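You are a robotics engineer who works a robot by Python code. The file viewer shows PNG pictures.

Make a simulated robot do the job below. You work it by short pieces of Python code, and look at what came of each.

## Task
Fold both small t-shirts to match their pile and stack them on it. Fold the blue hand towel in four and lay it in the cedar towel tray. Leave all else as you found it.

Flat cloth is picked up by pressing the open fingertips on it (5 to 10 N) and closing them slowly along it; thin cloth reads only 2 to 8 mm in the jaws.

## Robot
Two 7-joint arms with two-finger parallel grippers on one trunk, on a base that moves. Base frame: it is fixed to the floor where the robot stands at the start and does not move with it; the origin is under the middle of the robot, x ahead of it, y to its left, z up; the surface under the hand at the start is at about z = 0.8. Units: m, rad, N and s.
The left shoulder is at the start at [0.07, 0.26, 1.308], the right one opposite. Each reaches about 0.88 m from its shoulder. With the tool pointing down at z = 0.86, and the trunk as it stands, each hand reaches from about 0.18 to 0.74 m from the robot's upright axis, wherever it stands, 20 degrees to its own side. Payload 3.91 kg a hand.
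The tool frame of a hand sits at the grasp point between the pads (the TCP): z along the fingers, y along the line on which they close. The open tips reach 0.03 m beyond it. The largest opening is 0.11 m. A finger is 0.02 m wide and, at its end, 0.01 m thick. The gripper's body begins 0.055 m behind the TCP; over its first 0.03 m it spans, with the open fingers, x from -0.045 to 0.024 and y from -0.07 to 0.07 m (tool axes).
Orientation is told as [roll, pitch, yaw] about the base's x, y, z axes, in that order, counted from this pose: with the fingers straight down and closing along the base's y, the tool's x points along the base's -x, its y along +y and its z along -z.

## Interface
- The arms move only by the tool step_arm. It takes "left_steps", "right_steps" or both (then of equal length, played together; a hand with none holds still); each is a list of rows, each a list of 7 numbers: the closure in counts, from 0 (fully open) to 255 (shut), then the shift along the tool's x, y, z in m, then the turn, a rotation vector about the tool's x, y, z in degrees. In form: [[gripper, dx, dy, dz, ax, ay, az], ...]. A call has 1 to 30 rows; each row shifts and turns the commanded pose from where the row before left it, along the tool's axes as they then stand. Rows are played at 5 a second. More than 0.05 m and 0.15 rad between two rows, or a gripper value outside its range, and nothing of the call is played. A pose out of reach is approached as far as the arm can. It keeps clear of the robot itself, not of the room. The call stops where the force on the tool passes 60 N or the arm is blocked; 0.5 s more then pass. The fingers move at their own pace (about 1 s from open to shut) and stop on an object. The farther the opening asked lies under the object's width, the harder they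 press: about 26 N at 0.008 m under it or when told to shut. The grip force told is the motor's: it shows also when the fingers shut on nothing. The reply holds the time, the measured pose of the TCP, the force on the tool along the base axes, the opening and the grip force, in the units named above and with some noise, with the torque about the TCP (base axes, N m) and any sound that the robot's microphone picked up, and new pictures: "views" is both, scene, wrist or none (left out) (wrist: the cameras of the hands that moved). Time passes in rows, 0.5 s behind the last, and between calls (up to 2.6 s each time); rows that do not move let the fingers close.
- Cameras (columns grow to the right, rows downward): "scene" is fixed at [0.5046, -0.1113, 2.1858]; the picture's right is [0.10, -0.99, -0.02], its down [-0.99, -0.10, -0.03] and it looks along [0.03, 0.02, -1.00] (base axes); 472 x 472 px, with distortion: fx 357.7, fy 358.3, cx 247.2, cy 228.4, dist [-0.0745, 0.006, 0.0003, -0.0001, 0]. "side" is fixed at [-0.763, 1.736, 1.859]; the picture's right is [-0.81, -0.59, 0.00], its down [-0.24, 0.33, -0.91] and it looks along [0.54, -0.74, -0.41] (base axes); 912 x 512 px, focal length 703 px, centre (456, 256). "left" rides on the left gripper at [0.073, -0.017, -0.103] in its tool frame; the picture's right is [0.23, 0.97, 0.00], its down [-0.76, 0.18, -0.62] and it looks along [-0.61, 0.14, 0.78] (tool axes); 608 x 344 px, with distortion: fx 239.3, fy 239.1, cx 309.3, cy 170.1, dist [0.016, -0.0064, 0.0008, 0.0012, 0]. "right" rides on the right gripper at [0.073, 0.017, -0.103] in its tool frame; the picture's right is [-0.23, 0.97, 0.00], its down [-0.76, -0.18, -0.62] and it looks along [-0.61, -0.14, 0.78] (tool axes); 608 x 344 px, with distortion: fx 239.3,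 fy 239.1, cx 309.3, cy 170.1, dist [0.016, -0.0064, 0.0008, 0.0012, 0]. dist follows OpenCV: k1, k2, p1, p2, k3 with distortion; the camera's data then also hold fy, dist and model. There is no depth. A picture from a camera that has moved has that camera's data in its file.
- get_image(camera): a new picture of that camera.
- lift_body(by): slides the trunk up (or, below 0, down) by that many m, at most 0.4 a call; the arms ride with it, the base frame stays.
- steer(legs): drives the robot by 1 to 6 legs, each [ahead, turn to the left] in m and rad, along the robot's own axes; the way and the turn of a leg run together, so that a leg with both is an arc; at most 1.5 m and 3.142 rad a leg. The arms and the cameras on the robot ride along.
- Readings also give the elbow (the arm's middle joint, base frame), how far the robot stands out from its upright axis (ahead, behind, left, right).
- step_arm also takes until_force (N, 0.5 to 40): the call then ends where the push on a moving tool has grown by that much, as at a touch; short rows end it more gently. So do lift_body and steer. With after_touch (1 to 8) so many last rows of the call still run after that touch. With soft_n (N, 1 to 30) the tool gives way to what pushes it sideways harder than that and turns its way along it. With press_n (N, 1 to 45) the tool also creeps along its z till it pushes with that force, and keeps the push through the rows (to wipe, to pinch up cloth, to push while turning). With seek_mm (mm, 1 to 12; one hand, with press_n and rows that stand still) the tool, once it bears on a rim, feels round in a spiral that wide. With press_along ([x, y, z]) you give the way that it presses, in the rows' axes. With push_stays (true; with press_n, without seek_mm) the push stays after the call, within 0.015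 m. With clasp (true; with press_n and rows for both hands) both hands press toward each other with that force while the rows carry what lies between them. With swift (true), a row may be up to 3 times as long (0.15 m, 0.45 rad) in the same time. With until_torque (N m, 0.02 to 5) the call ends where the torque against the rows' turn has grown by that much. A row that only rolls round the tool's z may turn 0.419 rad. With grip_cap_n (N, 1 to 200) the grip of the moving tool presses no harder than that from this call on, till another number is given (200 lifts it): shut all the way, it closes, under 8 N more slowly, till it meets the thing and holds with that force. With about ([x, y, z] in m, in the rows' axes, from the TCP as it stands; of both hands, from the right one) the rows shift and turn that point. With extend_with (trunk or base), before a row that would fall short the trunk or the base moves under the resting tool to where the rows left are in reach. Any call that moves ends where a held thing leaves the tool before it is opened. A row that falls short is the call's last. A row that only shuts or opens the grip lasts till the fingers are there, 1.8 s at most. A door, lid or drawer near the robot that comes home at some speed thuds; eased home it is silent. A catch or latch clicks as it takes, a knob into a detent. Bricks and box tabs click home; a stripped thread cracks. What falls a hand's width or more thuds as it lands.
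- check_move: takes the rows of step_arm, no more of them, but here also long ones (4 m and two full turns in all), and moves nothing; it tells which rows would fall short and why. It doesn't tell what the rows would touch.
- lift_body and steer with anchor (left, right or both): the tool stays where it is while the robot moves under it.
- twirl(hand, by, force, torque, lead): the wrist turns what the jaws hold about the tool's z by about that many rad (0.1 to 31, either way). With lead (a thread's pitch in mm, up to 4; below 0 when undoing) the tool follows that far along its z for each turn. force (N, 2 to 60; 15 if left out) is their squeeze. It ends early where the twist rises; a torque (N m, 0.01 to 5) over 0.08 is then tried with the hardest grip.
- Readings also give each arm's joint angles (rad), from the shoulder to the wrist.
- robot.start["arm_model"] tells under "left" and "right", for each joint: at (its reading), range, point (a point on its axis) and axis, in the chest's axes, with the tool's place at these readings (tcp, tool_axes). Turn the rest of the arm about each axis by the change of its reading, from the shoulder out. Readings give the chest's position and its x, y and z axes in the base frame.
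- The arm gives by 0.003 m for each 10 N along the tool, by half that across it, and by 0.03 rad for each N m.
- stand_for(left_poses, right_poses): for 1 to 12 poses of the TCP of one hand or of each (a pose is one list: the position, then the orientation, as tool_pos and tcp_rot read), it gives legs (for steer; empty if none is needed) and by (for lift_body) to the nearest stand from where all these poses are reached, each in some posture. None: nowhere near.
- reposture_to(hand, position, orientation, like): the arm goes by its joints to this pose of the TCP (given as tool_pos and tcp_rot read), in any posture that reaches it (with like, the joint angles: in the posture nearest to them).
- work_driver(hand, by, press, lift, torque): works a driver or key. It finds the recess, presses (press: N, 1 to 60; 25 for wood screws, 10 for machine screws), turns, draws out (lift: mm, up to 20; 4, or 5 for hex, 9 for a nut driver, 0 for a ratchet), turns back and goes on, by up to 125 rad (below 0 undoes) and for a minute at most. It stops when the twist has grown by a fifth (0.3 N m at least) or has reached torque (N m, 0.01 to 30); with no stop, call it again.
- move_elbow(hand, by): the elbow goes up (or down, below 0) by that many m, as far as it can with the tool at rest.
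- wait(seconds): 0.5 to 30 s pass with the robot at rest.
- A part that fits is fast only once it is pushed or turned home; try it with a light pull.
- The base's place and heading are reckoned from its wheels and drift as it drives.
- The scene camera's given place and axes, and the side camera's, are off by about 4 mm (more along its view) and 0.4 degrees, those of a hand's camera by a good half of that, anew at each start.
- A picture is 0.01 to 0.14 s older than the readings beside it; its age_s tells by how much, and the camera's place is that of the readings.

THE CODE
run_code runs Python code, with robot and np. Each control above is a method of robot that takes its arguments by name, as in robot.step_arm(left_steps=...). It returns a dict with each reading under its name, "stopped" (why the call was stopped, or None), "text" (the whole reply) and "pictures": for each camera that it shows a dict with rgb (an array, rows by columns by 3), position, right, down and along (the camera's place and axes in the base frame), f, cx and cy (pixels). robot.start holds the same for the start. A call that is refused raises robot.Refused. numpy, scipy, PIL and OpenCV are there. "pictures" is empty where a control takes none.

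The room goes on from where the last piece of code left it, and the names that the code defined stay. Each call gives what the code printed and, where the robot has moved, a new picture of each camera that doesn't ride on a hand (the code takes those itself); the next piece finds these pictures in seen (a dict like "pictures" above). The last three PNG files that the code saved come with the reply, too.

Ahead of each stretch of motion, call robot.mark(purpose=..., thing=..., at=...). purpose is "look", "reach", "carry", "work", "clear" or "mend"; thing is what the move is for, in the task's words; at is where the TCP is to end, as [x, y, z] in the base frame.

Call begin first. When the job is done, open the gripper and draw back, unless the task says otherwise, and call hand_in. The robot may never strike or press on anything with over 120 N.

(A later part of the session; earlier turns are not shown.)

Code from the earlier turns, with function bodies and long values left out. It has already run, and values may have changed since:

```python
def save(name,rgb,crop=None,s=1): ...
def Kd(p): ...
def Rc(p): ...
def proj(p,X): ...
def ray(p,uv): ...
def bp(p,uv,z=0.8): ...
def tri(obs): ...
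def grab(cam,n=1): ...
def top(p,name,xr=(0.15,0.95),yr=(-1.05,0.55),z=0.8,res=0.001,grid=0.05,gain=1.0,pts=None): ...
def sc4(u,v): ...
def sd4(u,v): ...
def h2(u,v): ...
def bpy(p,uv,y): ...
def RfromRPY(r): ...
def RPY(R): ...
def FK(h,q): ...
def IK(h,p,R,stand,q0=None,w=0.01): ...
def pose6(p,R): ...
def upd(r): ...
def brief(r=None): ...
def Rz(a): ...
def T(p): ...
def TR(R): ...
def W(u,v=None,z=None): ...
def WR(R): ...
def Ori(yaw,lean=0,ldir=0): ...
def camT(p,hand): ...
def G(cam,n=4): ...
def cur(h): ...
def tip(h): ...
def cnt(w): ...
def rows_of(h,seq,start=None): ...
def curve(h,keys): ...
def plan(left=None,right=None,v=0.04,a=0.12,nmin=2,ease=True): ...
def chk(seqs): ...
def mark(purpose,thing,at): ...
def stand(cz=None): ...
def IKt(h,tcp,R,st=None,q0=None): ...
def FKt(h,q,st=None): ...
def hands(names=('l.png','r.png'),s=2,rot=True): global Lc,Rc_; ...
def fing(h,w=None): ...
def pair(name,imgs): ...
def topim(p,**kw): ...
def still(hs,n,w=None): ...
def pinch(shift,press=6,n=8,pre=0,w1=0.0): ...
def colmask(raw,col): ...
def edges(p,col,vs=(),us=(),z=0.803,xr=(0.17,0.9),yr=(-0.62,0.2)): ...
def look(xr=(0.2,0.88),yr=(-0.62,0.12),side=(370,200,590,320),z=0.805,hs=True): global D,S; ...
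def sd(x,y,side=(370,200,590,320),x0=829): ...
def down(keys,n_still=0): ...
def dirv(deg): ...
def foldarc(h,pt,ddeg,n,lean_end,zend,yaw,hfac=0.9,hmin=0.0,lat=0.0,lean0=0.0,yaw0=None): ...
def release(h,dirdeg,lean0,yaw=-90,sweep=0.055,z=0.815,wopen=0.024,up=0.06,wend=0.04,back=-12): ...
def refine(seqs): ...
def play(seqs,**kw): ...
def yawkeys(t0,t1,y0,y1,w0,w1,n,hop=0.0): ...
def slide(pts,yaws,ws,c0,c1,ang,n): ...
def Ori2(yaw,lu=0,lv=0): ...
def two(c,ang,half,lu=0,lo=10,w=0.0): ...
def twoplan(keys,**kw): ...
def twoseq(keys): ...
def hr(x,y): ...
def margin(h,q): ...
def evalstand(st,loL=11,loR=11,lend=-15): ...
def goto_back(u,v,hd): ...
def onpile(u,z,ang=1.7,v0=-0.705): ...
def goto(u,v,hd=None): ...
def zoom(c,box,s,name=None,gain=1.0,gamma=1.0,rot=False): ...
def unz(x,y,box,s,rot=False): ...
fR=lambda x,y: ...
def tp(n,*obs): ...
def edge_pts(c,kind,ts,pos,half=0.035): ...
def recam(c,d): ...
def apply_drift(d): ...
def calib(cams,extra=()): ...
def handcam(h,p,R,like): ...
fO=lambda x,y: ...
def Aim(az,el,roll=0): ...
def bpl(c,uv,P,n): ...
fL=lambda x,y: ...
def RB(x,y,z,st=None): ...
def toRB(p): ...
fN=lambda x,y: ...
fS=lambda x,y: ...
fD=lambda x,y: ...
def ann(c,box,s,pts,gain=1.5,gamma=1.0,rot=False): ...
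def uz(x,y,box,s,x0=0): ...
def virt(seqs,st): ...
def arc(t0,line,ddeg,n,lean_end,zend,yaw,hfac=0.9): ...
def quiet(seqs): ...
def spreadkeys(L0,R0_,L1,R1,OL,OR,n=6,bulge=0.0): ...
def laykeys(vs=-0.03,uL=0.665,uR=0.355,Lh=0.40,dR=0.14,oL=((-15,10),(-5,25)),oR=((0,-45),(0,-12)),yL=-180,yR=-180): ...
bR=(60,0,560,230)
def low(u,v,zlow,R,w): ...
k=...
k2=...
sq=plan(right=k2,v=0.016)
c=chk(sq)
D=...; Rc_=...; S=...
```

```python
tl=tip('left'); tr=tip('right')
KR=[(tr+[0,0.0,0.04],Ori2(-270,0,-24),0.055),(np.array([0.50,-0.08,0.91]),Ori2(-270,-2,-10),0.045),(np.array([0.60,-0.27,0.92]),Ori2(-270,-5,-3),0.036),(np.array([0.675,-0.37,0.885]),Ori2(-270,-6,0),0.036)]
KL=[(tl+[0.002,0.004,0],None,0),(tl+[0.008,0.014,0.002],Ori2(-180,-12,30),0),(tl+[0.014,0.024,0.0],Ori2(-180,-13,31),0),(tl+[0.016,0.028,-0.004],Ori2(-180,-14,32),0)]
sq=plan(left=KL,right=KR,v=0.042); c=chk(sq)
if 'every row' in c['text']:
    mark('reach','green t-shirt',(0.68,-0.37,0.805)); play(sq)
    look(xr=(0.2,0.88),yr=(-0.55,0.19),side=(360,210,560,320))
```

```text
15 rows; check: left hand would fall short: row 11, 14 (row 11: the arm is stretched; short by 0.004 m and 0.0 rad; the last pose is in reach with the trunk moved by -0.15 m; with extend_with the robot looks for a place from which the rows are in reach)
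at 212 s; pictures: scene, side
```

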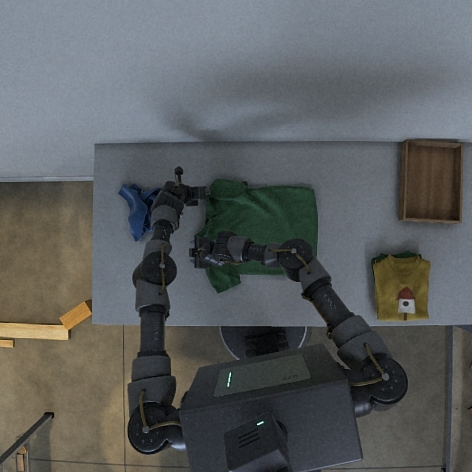

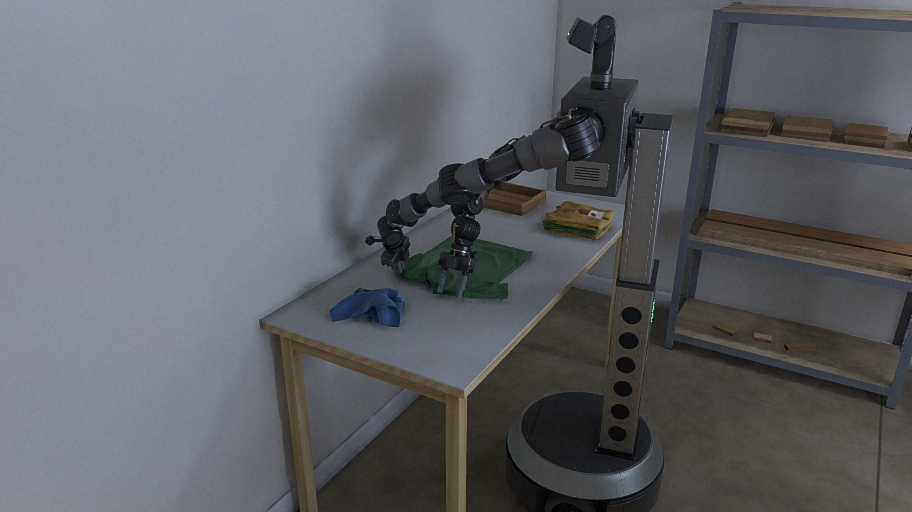

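```python
KL=[(tl+[0.002,0.004,0],Ori2(-180,-12,28),0),(tl+[0.008,0.014,0.002],Ori2(-180,-16,27),0),(tl+[0.014,0.024,0.0],Ori2(-180,-19,27),0),(tl+[0.016,0.028,-0.003],Ori2(-180,-21,27),0)]
sq=plan(left=KL,right=KR,v=0.042); c=chk(sq)
if 'every row' in c['text']:
    mark('reach','green t-shirt',(0.68,-0.37,0.805)); play(sq)
    look(xr=(0.2,0.88),yr=(-0.55,0.19),side=(360,210,560,320))
```

```text
15 rows; check: every row is in reach
t=215.4 stopped=None
 l T=[0.6909 0.0486 0.8476] rpy=[  28.6   20.1 -170.1] F=[-1.3 -0.1  0.4] w=0.0020 gf=25.9 q=[ 1.15  0.16 -2.16  0.61 -0.24  0.45 -0.91]
 r T=[ 0.67   -0.372   0.9131] rpy=[-5.8 -0.5 94.8] F=[ 0.4  1.5 -4. ] w=0.0362 gf=0.0 q=[ 1.28  0.53 -1.79  1.32 -1.09 -0.23  0.98]
 base T=[ 0.051 -0.213] hd=11.1 chest z 1.379
 >left joints allow a turn about the tool's z of: [2.443, -4.538]
 >right joints allow a turn about the tool's z of: [2.269, -4.363]
  tip left [0.7012 0.0351 0.8229] err [0.0001 0.0002 0.0001]
  tip right [ 0.673  -0.3718  0.8833] err [-0.002  -0.0018 -0.0017]
at 216 s; pictures: scene, side, a.png, l.png, r.png
```

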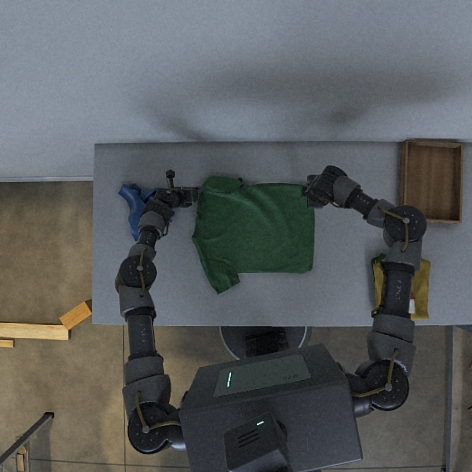

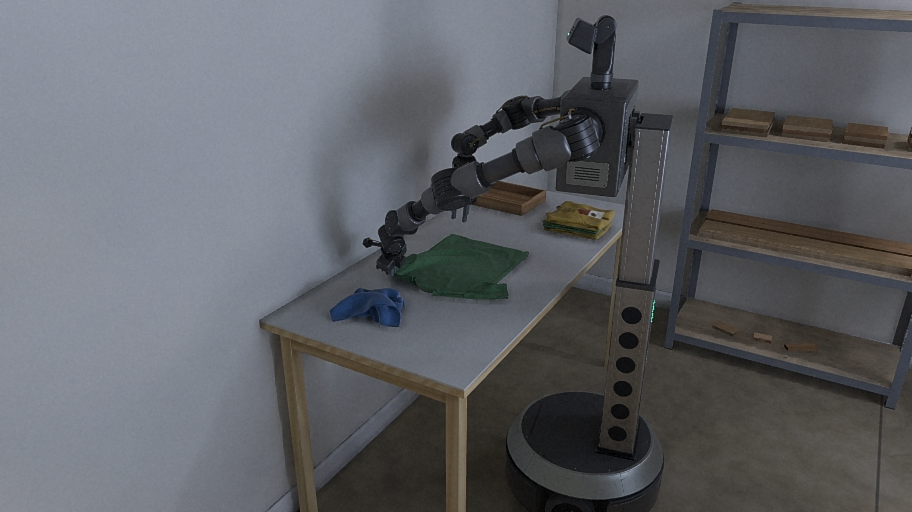

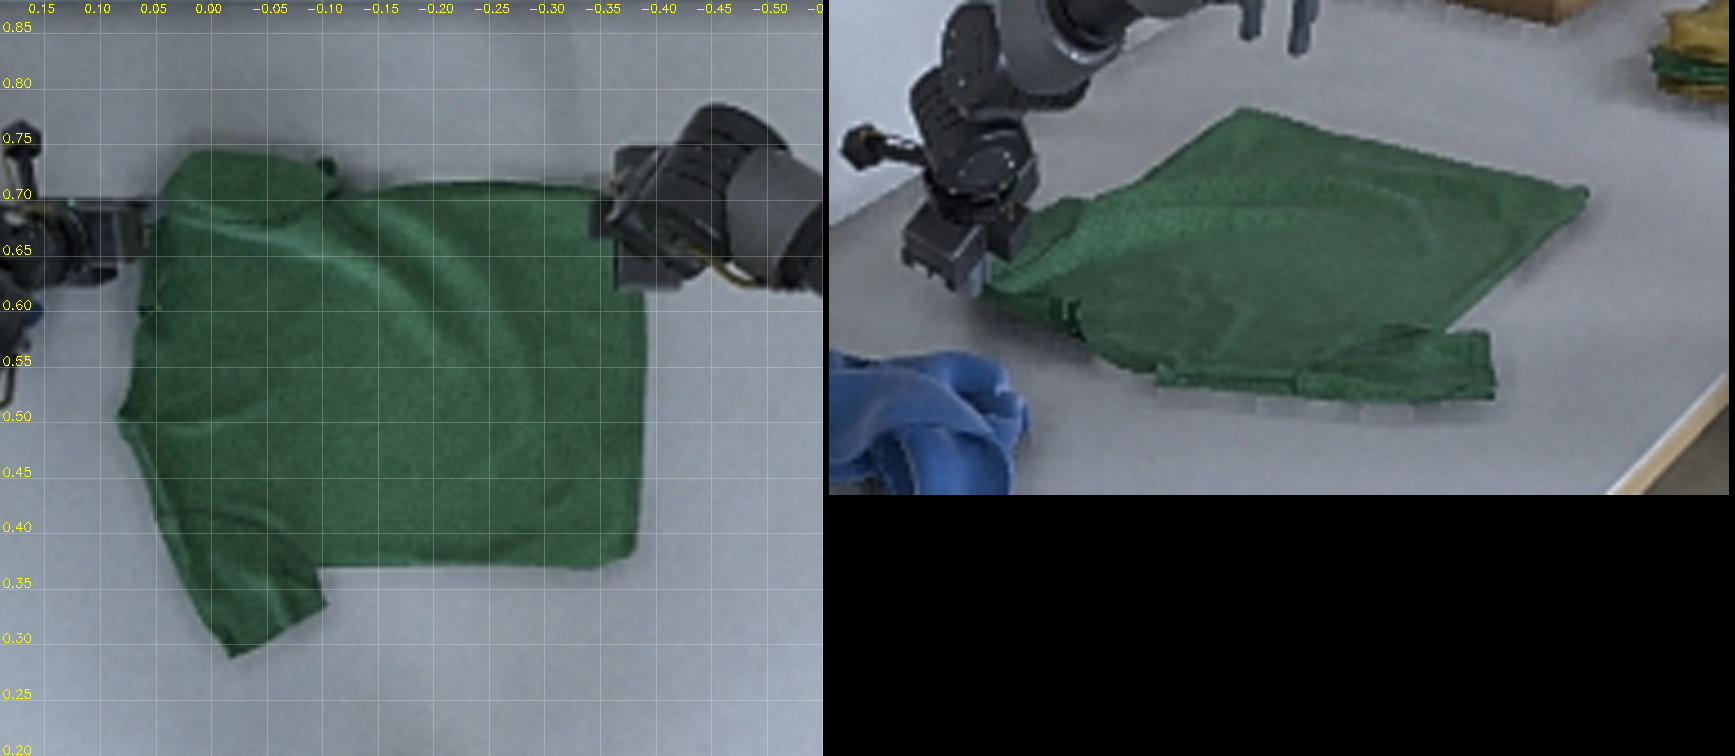

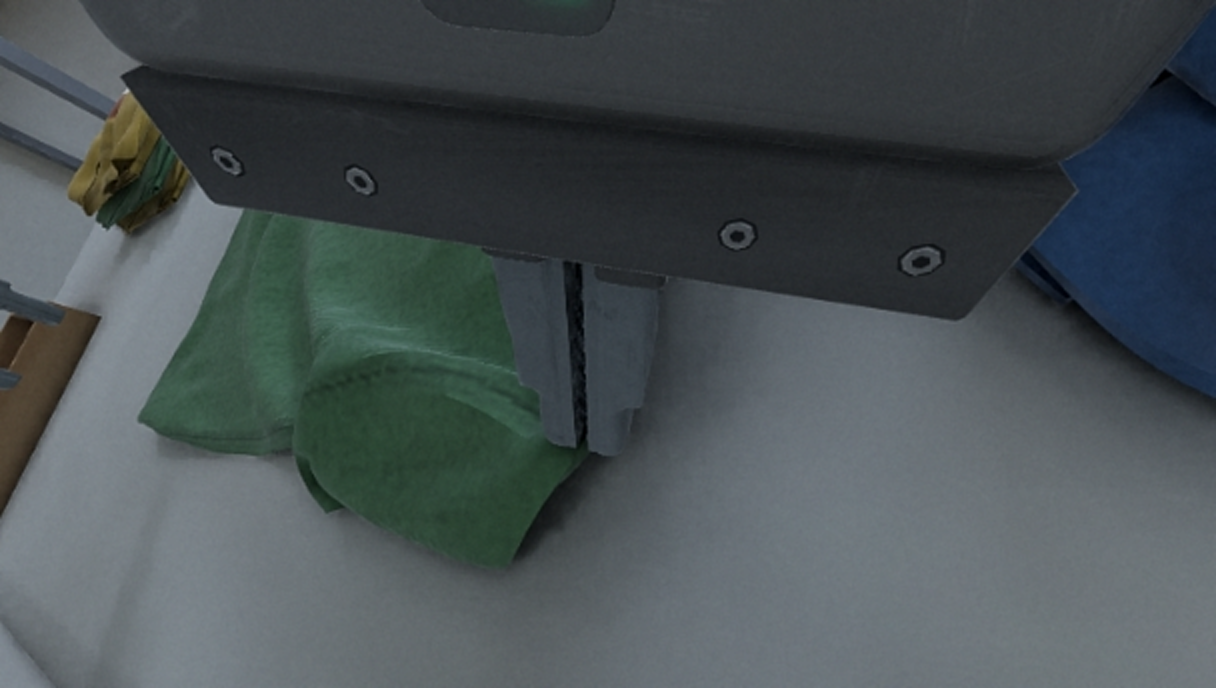

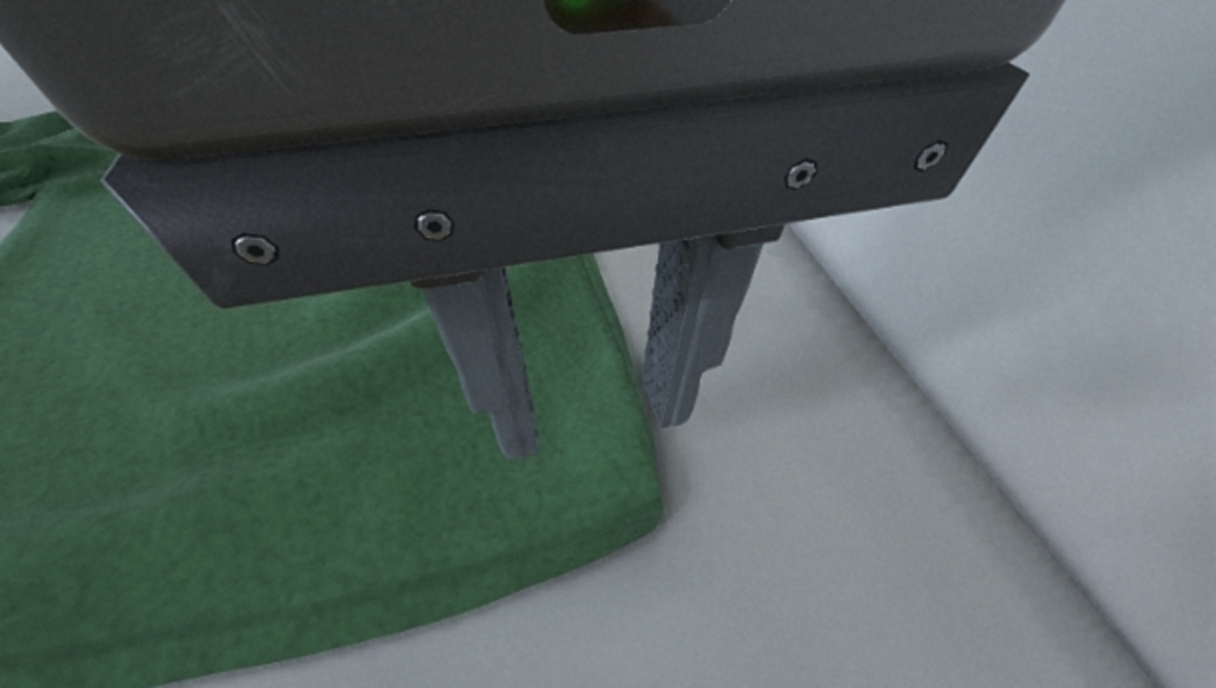

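```python
tl=tip('left')
KL=[(np.array([0.702,0.032,0.86]),Ori2(-180,-25,22),0),(np.array([0.70,0.024,0.905]),Ori2(-180,-32,15),0)]
sq=plan(left=KL,v=0.025); c=chk(sq)
if 'every row' in c['text']:
    mark('work','green t-shirt',KL[-1][0]); play(sq)
    look(xr=(0.2,0.88),yr=(-0.55,0.19),side=(360,210,560,320))
```

```text
5 rows; check: every row is in reach
t=216.9 stopped=None
 l T=[0.6834 0.0308 0.9293] rpy=[  16.5   31.8 -169.9] F=[-1.3  0.  -0.1] w=0.0020 gf=25.7 q=[ 1.37  0.32 -2.13  1.26 -0.34 -0.22 -0.84]
 r T=[ 0.6699 -0.372   0.9132] rpy=[-5.8 -0.5 94.8] F=[ 0.3  1.3 -3.9] w=0.0362 gf=0.0 q=[ 1.28  0.53 -1.79  1.32 -1.09 -0.23  0.98]
 base T=[ 0.051 -0.213] hd=11.1 chest z 1.379
 >left joints allow a turn about the tool's z of: [2.443, -5.934]
  tip left [0.6993 0.0237 0.9049] err [-0.0007 -0.0003 -0.0001]
at 217 s; pictures: scene, side, a.png, l.png, r.png
```

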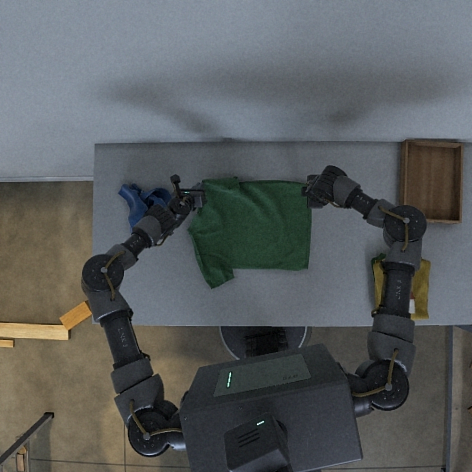

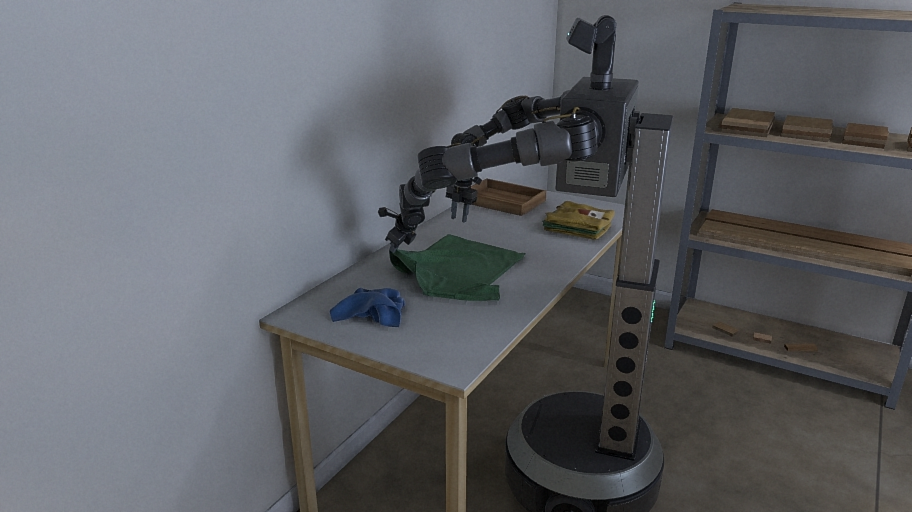

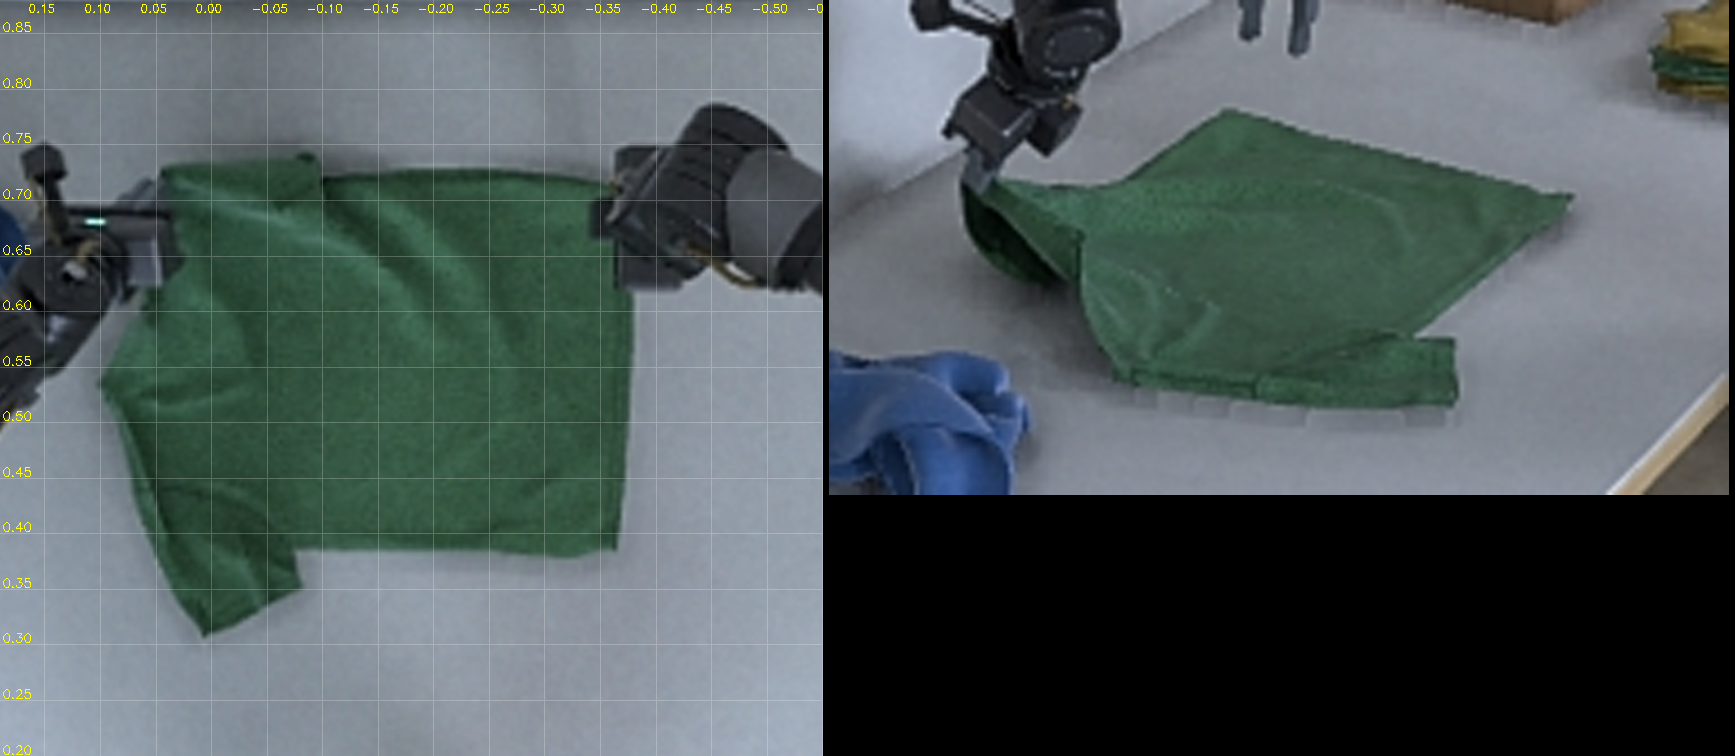

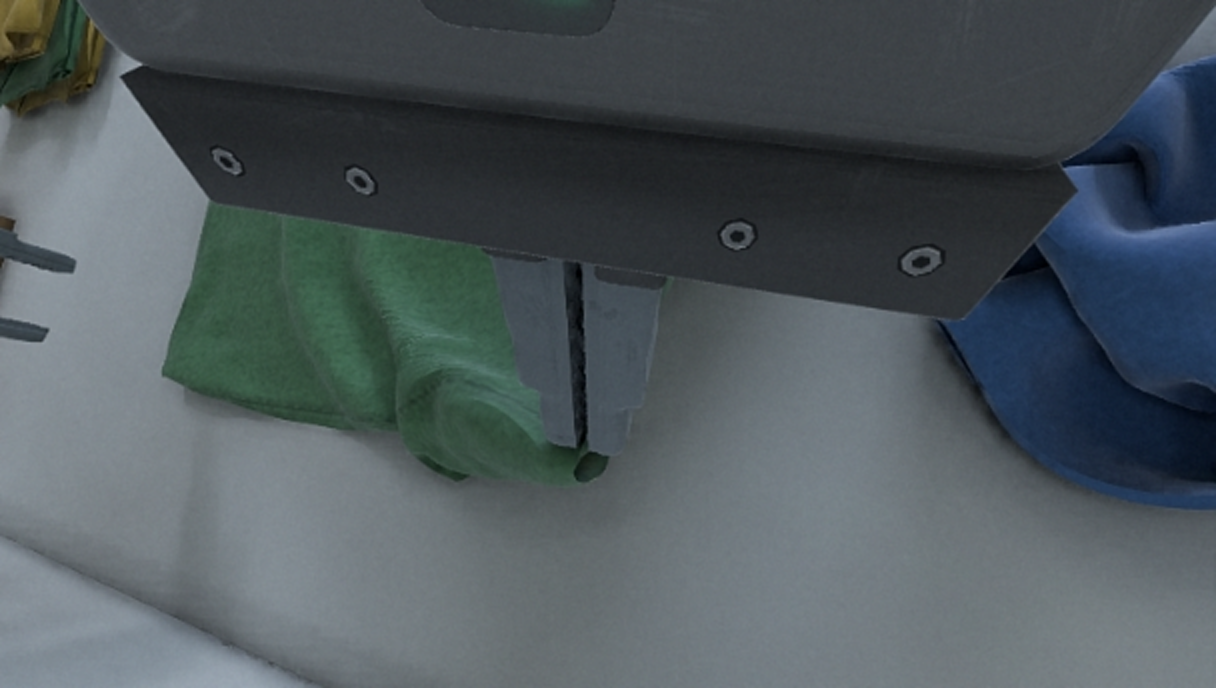

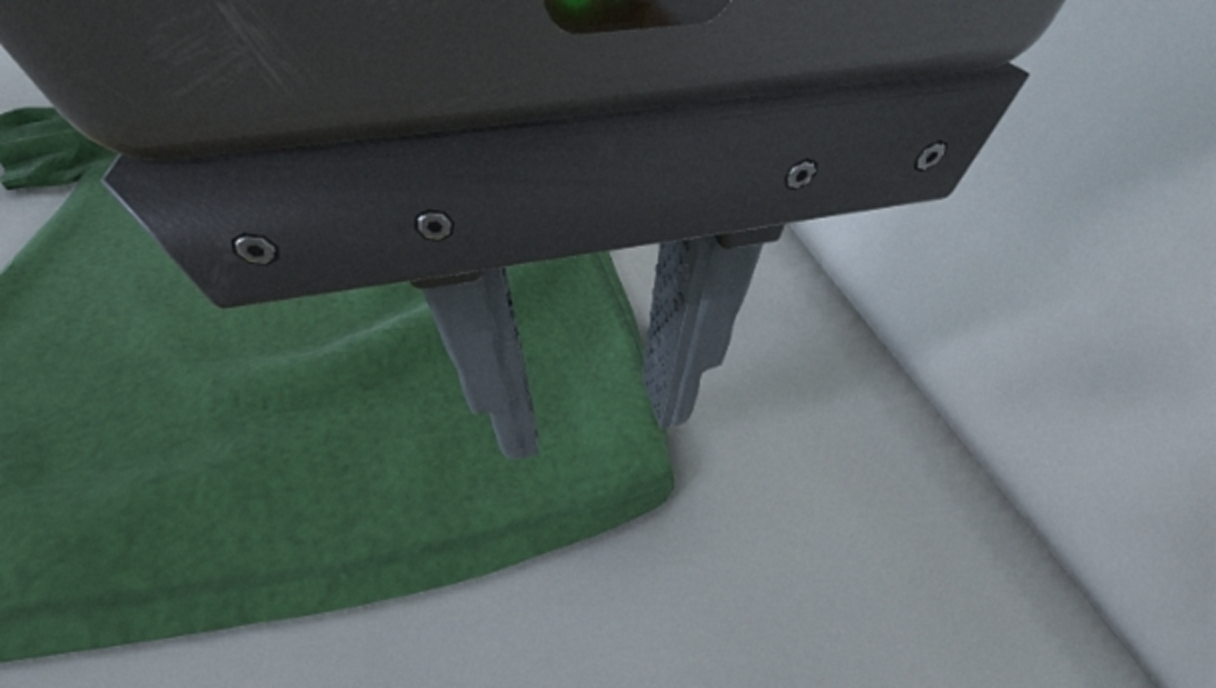

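```python
D=G('side',10)
zoom(D,(380,240,450,290),18,'a.png',gain=3.0,gamma=0.75)
for px in ((409,272.2),(398,268),(391,259)):
    r_=ray(D,px)[0]; p=D['position']
    print(px,[(p+r_*(v-p[1])/r_[1]).round(3).tolist() for v in (0.03,0.0,-0.03)])
```

```text
(409, 272.2) [[0.632, 0.03, 0.833], [0.653, 0.0, 0.816], [0.673, -0.03, 0.799]]
(398, 268) [[0.677, 0.03, 0.839], [0.698, 0.0, 0.821], [0.72, -0.03, 0.804]]
(391, 259) [[0.705, 0.03, 0.866], [0.726, 0.0, 0.849], [0.748, -0.03, 0.832]]
at 217 s; pictures: a.png
```

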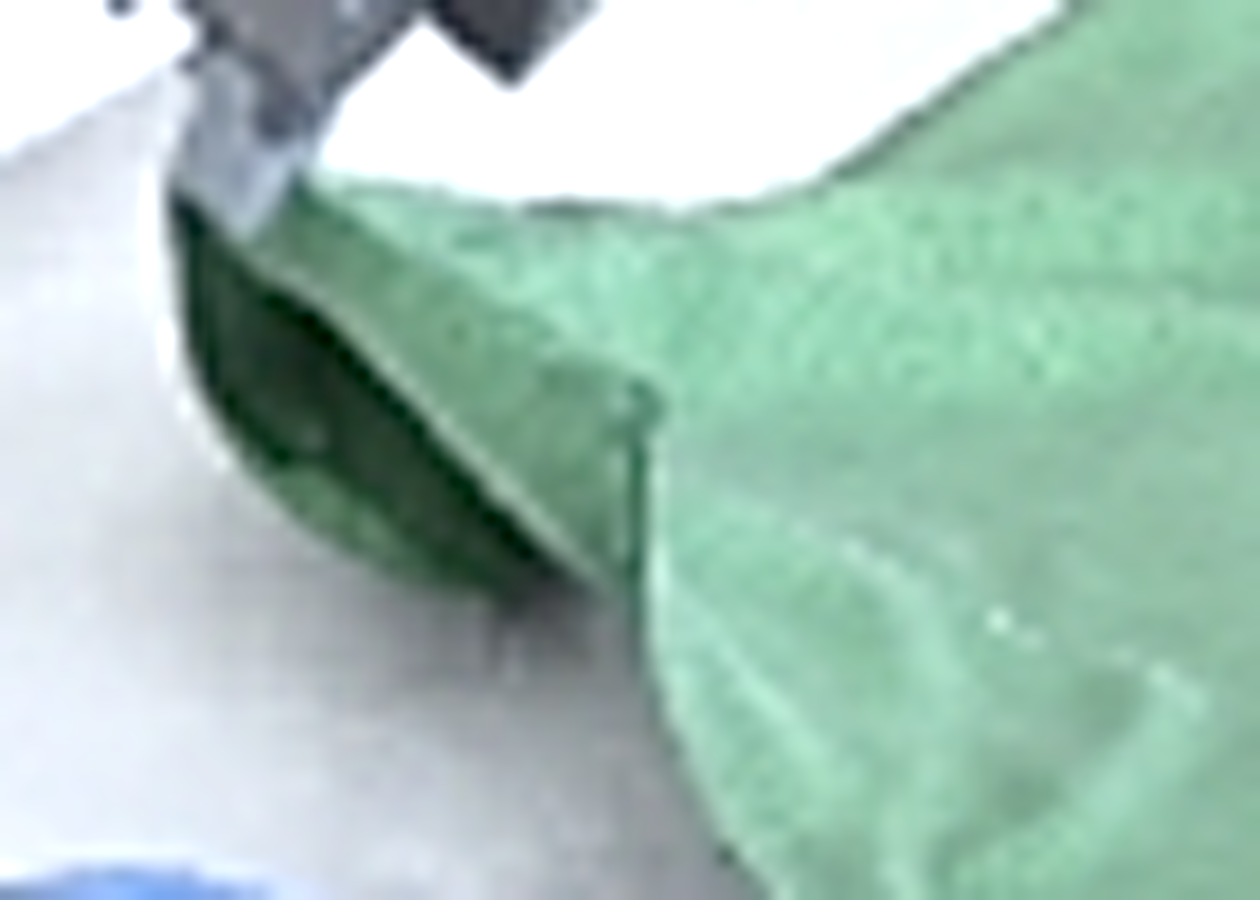

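```python
KL=[(np.array([0.672,0.015,0.93]),Ori2(-180,-34,12),0),(np.array([0.635,0.01,0.932]),Ori2(-180,-35,12),0),(np.array([0.60,0.014,0.905]),Ori2(-180,-32,14),0),(np.array([0.582,0.022,0.868]),Ori2(-180,-28,16),0)]
sq=plan(left=KL,v=0.022); c=chk(sq)
if 'every row' in c['text']:
    mark('work','green t-shirt',KL[-1][0]); play(sq)
    look(xr=(0.2,0.88),yr=(-0.55,0.19),side=(360,210,560,320))
```

```text
9 rows; check: every row is in reach
t=219.5 stopped=None
 l T=[0.568  0.0306 0.8929] rpy=[  17.5   27.8 -170.6] F=[-1.1  0.5  0.6] w=0.0020 gf=26.3 q=[ 1.28  0.49 -2.13  1.61 -0.3  -0.43 -0.89]
 r T=[ 0.6699 -0.3718  0.913 ] rpy=[-5.8 -0.5 94.8] F=[ 0.7  1.6 -3.9] w=0.0362 gf=0.0 q=[ 1.28  0.53 -1.79  1.32 -1.09 -0.23  0.98]
 base T=[ 0.051 -0.213] hd=11.1 chest z 1.379
 >left joints allow a turn about the tool's z of: [2.269, -5.585]
  tip left [0.582  0.0226 0.8676] err [-0.      0.0006 -0.0004]
at 220 s; pictures: scene, side, a.png, l.png, r.png
```

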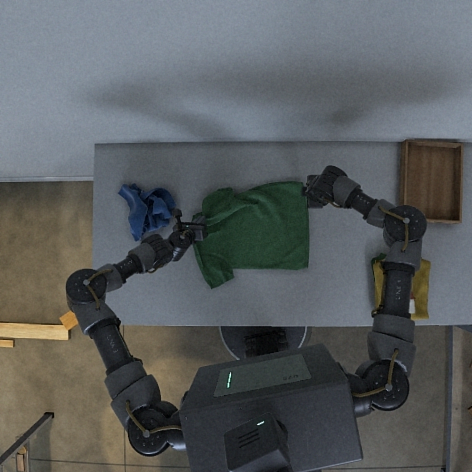

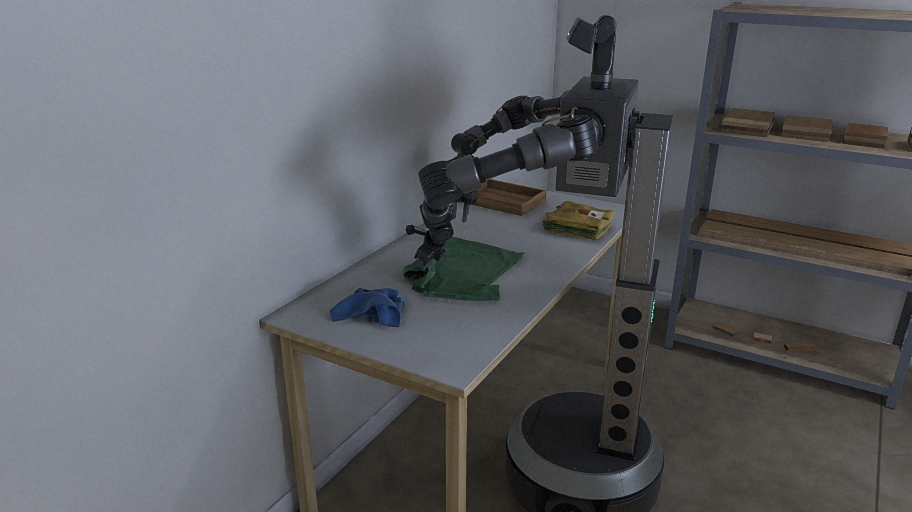

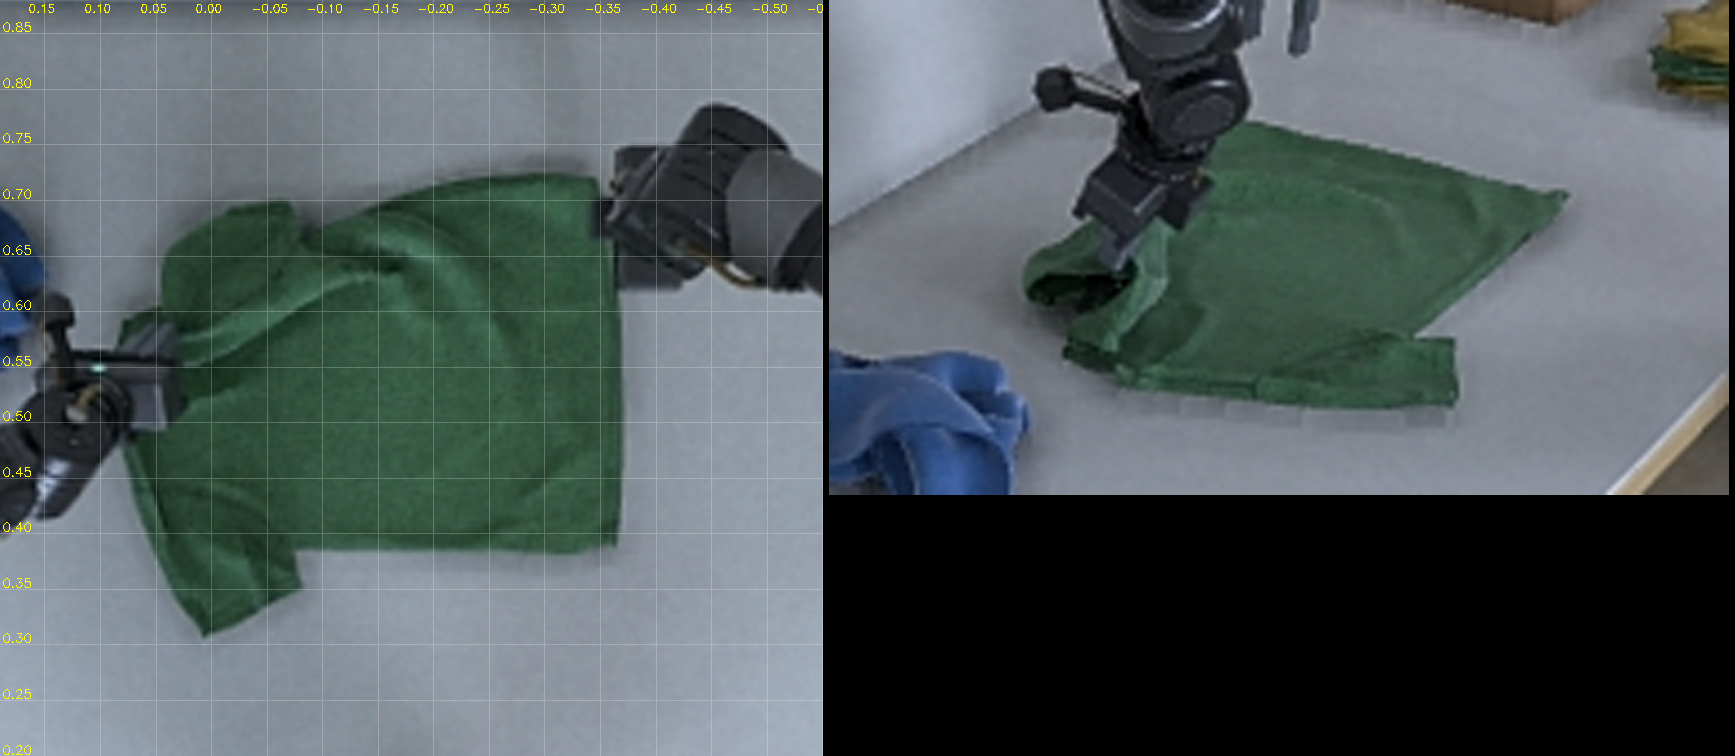

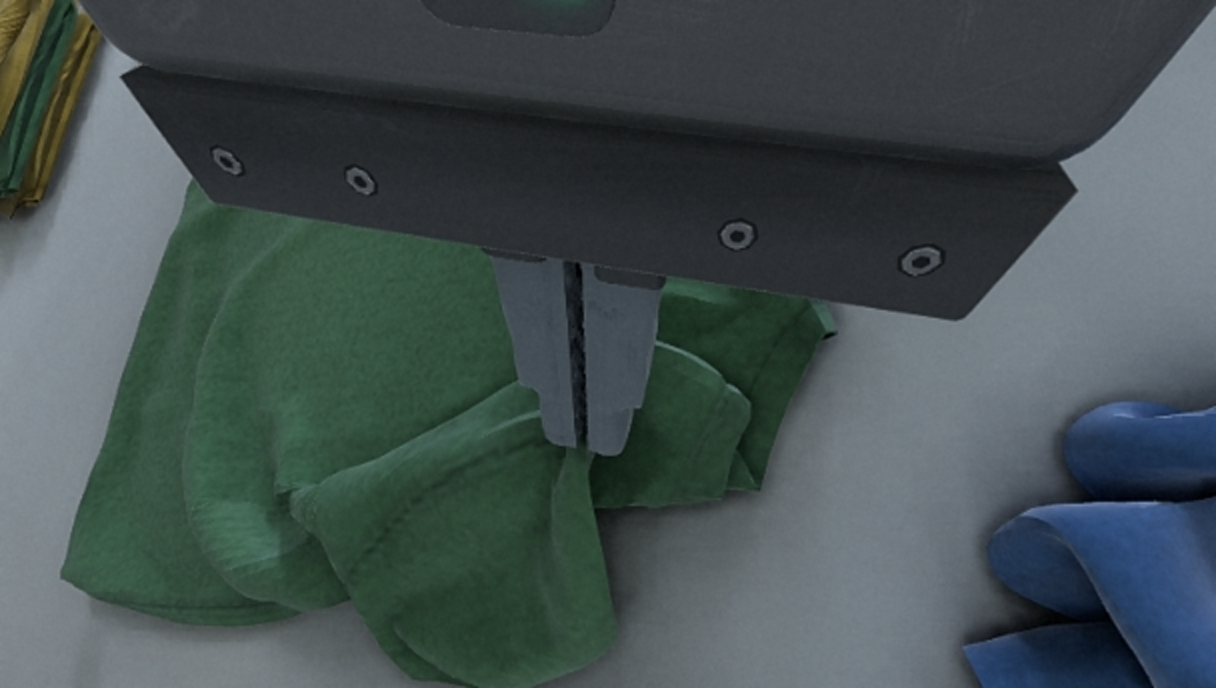

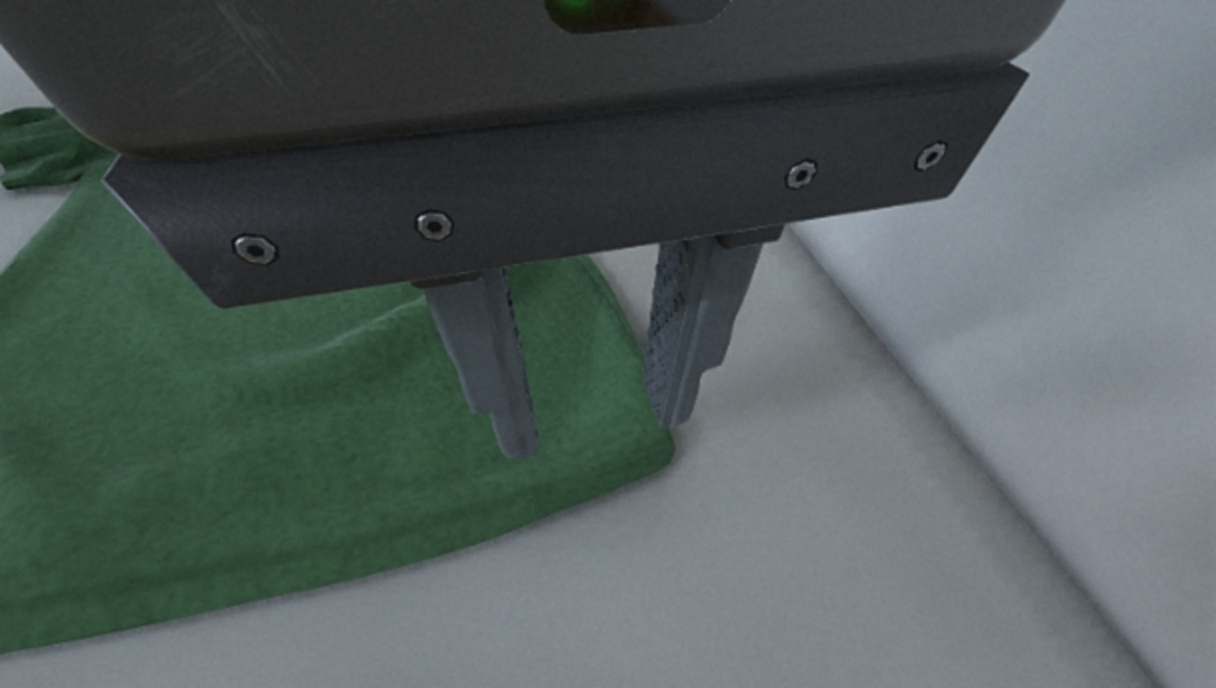

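```python
D=G('side',12); S=G('scene',12); Lc=G('left',5)
pair('a.png',[zoom(D,(392,248,452,298),16,None,gain=3.0,gamma=0.75),topim(S,xr=(0.5,0.76),yr=(-0.2,0.12),res=0.0004,z=0.83,gain=2.4,grid=0.02)])
zoom(Lc,(110,140,420,344),4.5,'l.png',gain=2.3,gamma=0.85,rot=True);
```

```text
at 220 s; pictures: a.png, l.png
```

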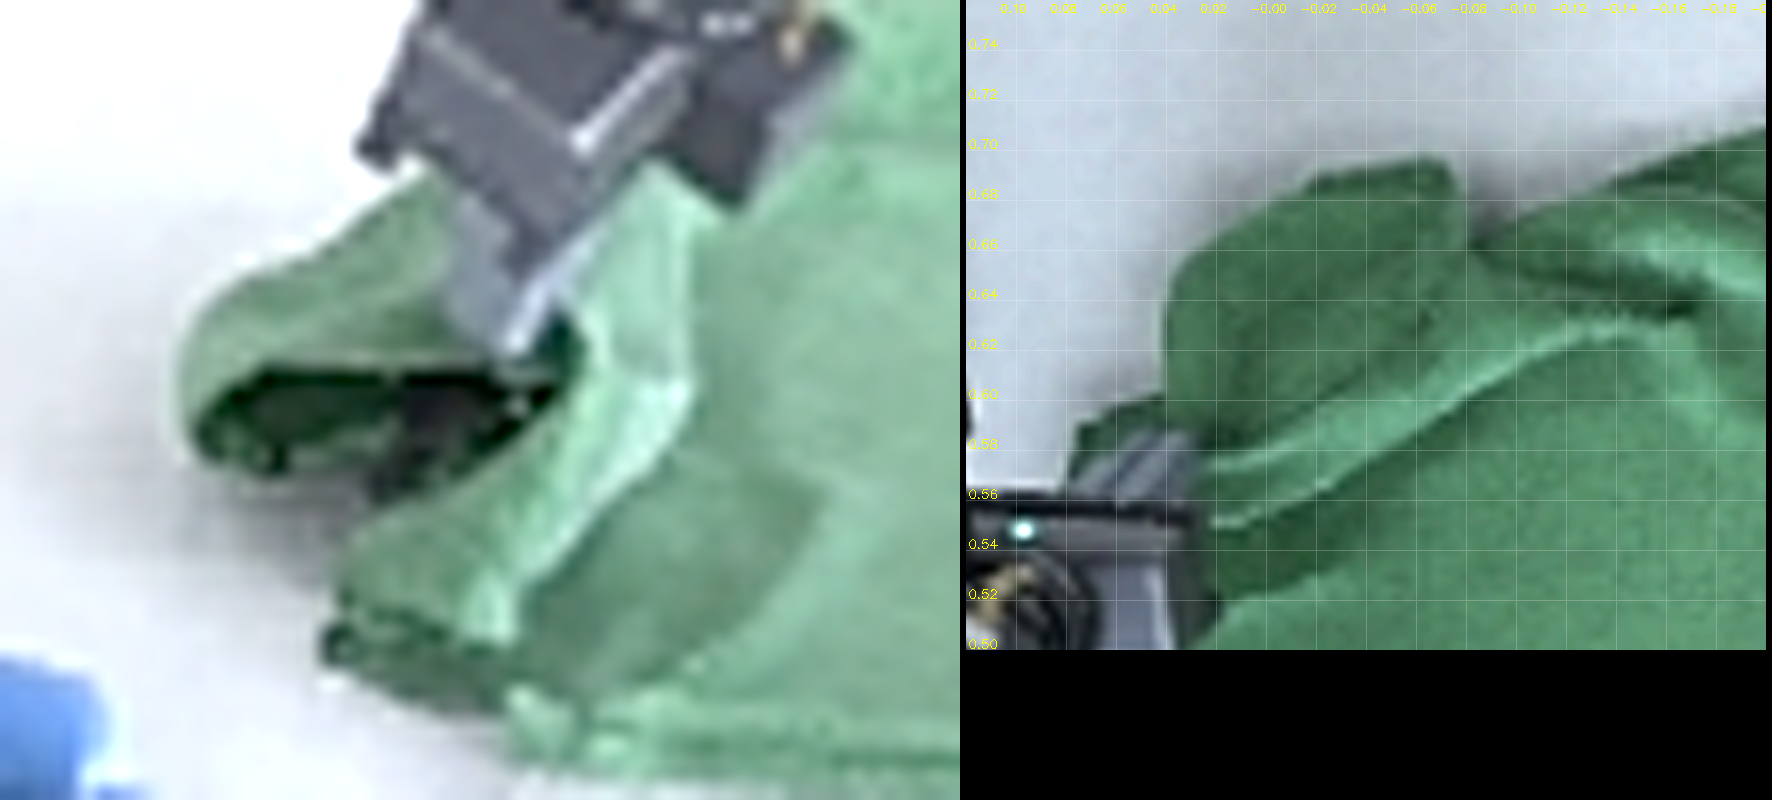

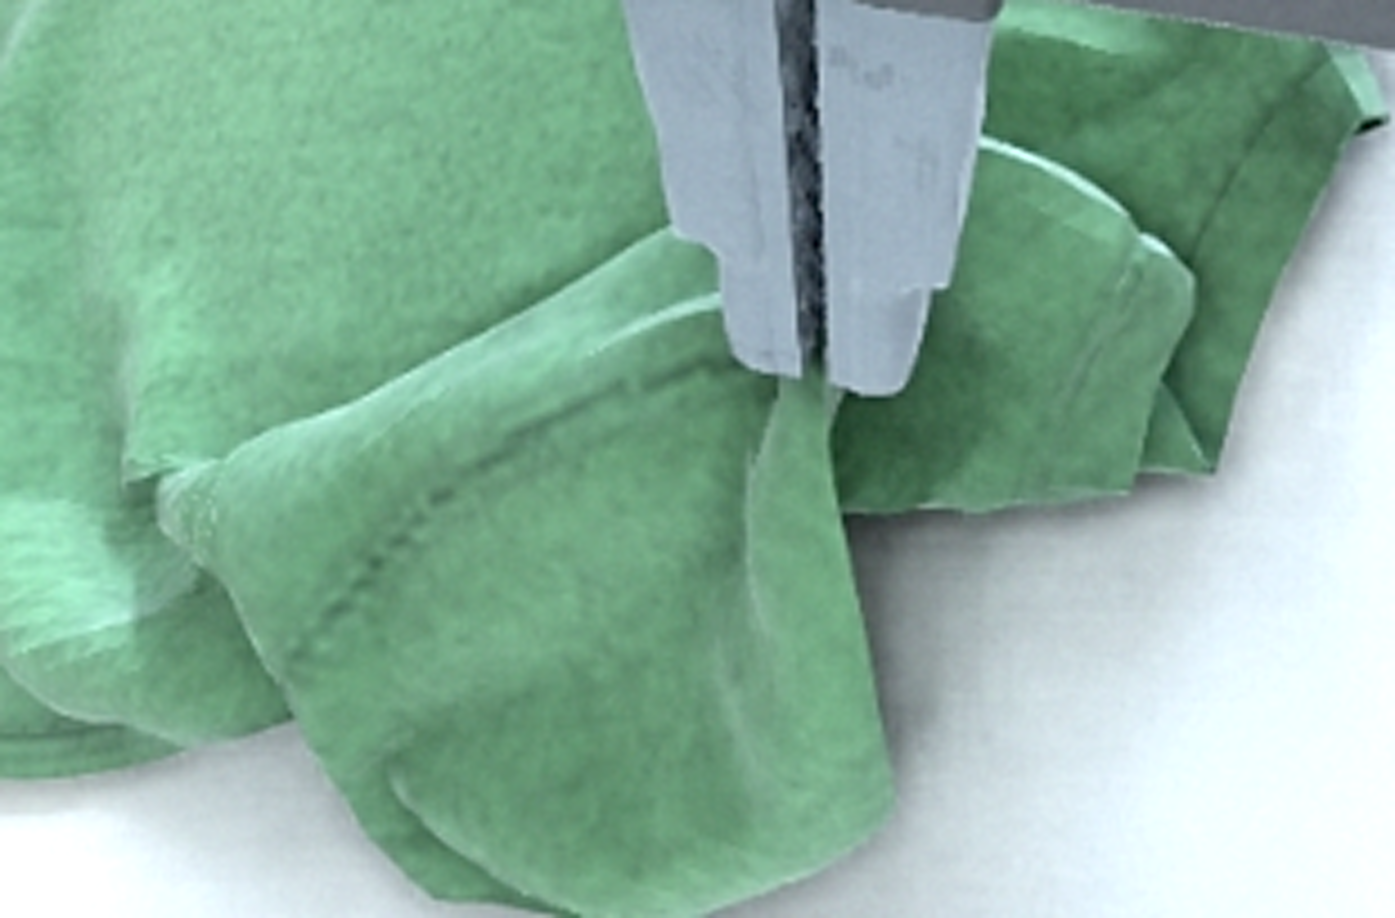

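```python
KL=[(np.array([0.612,0.03,0.848]),Ori2(-180,-22,18),0),(np.array([0.645,0.038,0.834]),Ori2(-180,-16,20),0),(np.array([0.648,0.044,0.832]),Ori2(-180,-15,20),0.018),(np.array([0.652,0.058,0.85]),Ori2(-172,-13,16),0.03),(np.array([0.67,0.06,0.885]),Ori2(-140,-11,9),0.04),(np.array([0.69,0.03,0.885]),Ori2(-100,-10,4),0.044)]
sq=plan(left=KL,v=0.024,a=0.14); c=chk(sq)
if 'every row' in c['text']:
    mark('reach','green t-shirt',(0.70,0.02,0.805)); play(sq)
    look(xr=(0.2,0.88),yr=(-0.55,0.19),side=(360,210,560,320))
```

```text
16 rows; check: every row is in reach
t=223.9 stopped=None
 l T=[0.6854 0.0325 0.9156] rpy=[ 10.4  -1.9 -95.6] F=[-1.2  0.1  0.4] w=0.0428 gf=0.0 q=[ 1.27  0.03 -1.76  0.61 -1.03 -0.02  0.21]
 r T=[ 0.67   -0.3719  0.9132] rpy=[-5.8 -0.5 94.8] F=[ 0.4  1.6 -3.9] w=0.0362 gf=0.1 q=[ 1.28  0.53 -1.79  1.32 -1.09 -0.23  0.98]
 base T=[ 0.051 -0.213] hd=11.1 chest z 1.379
 >left joints allow a turn about the tool's z of: [3.84, -5.411]
  tip left [0.6906 0.0305 0.8861] err [0.0006 0.0005 0.0011]
at 224 s; pictures: scene, side, a.png, l.png, r.png
```

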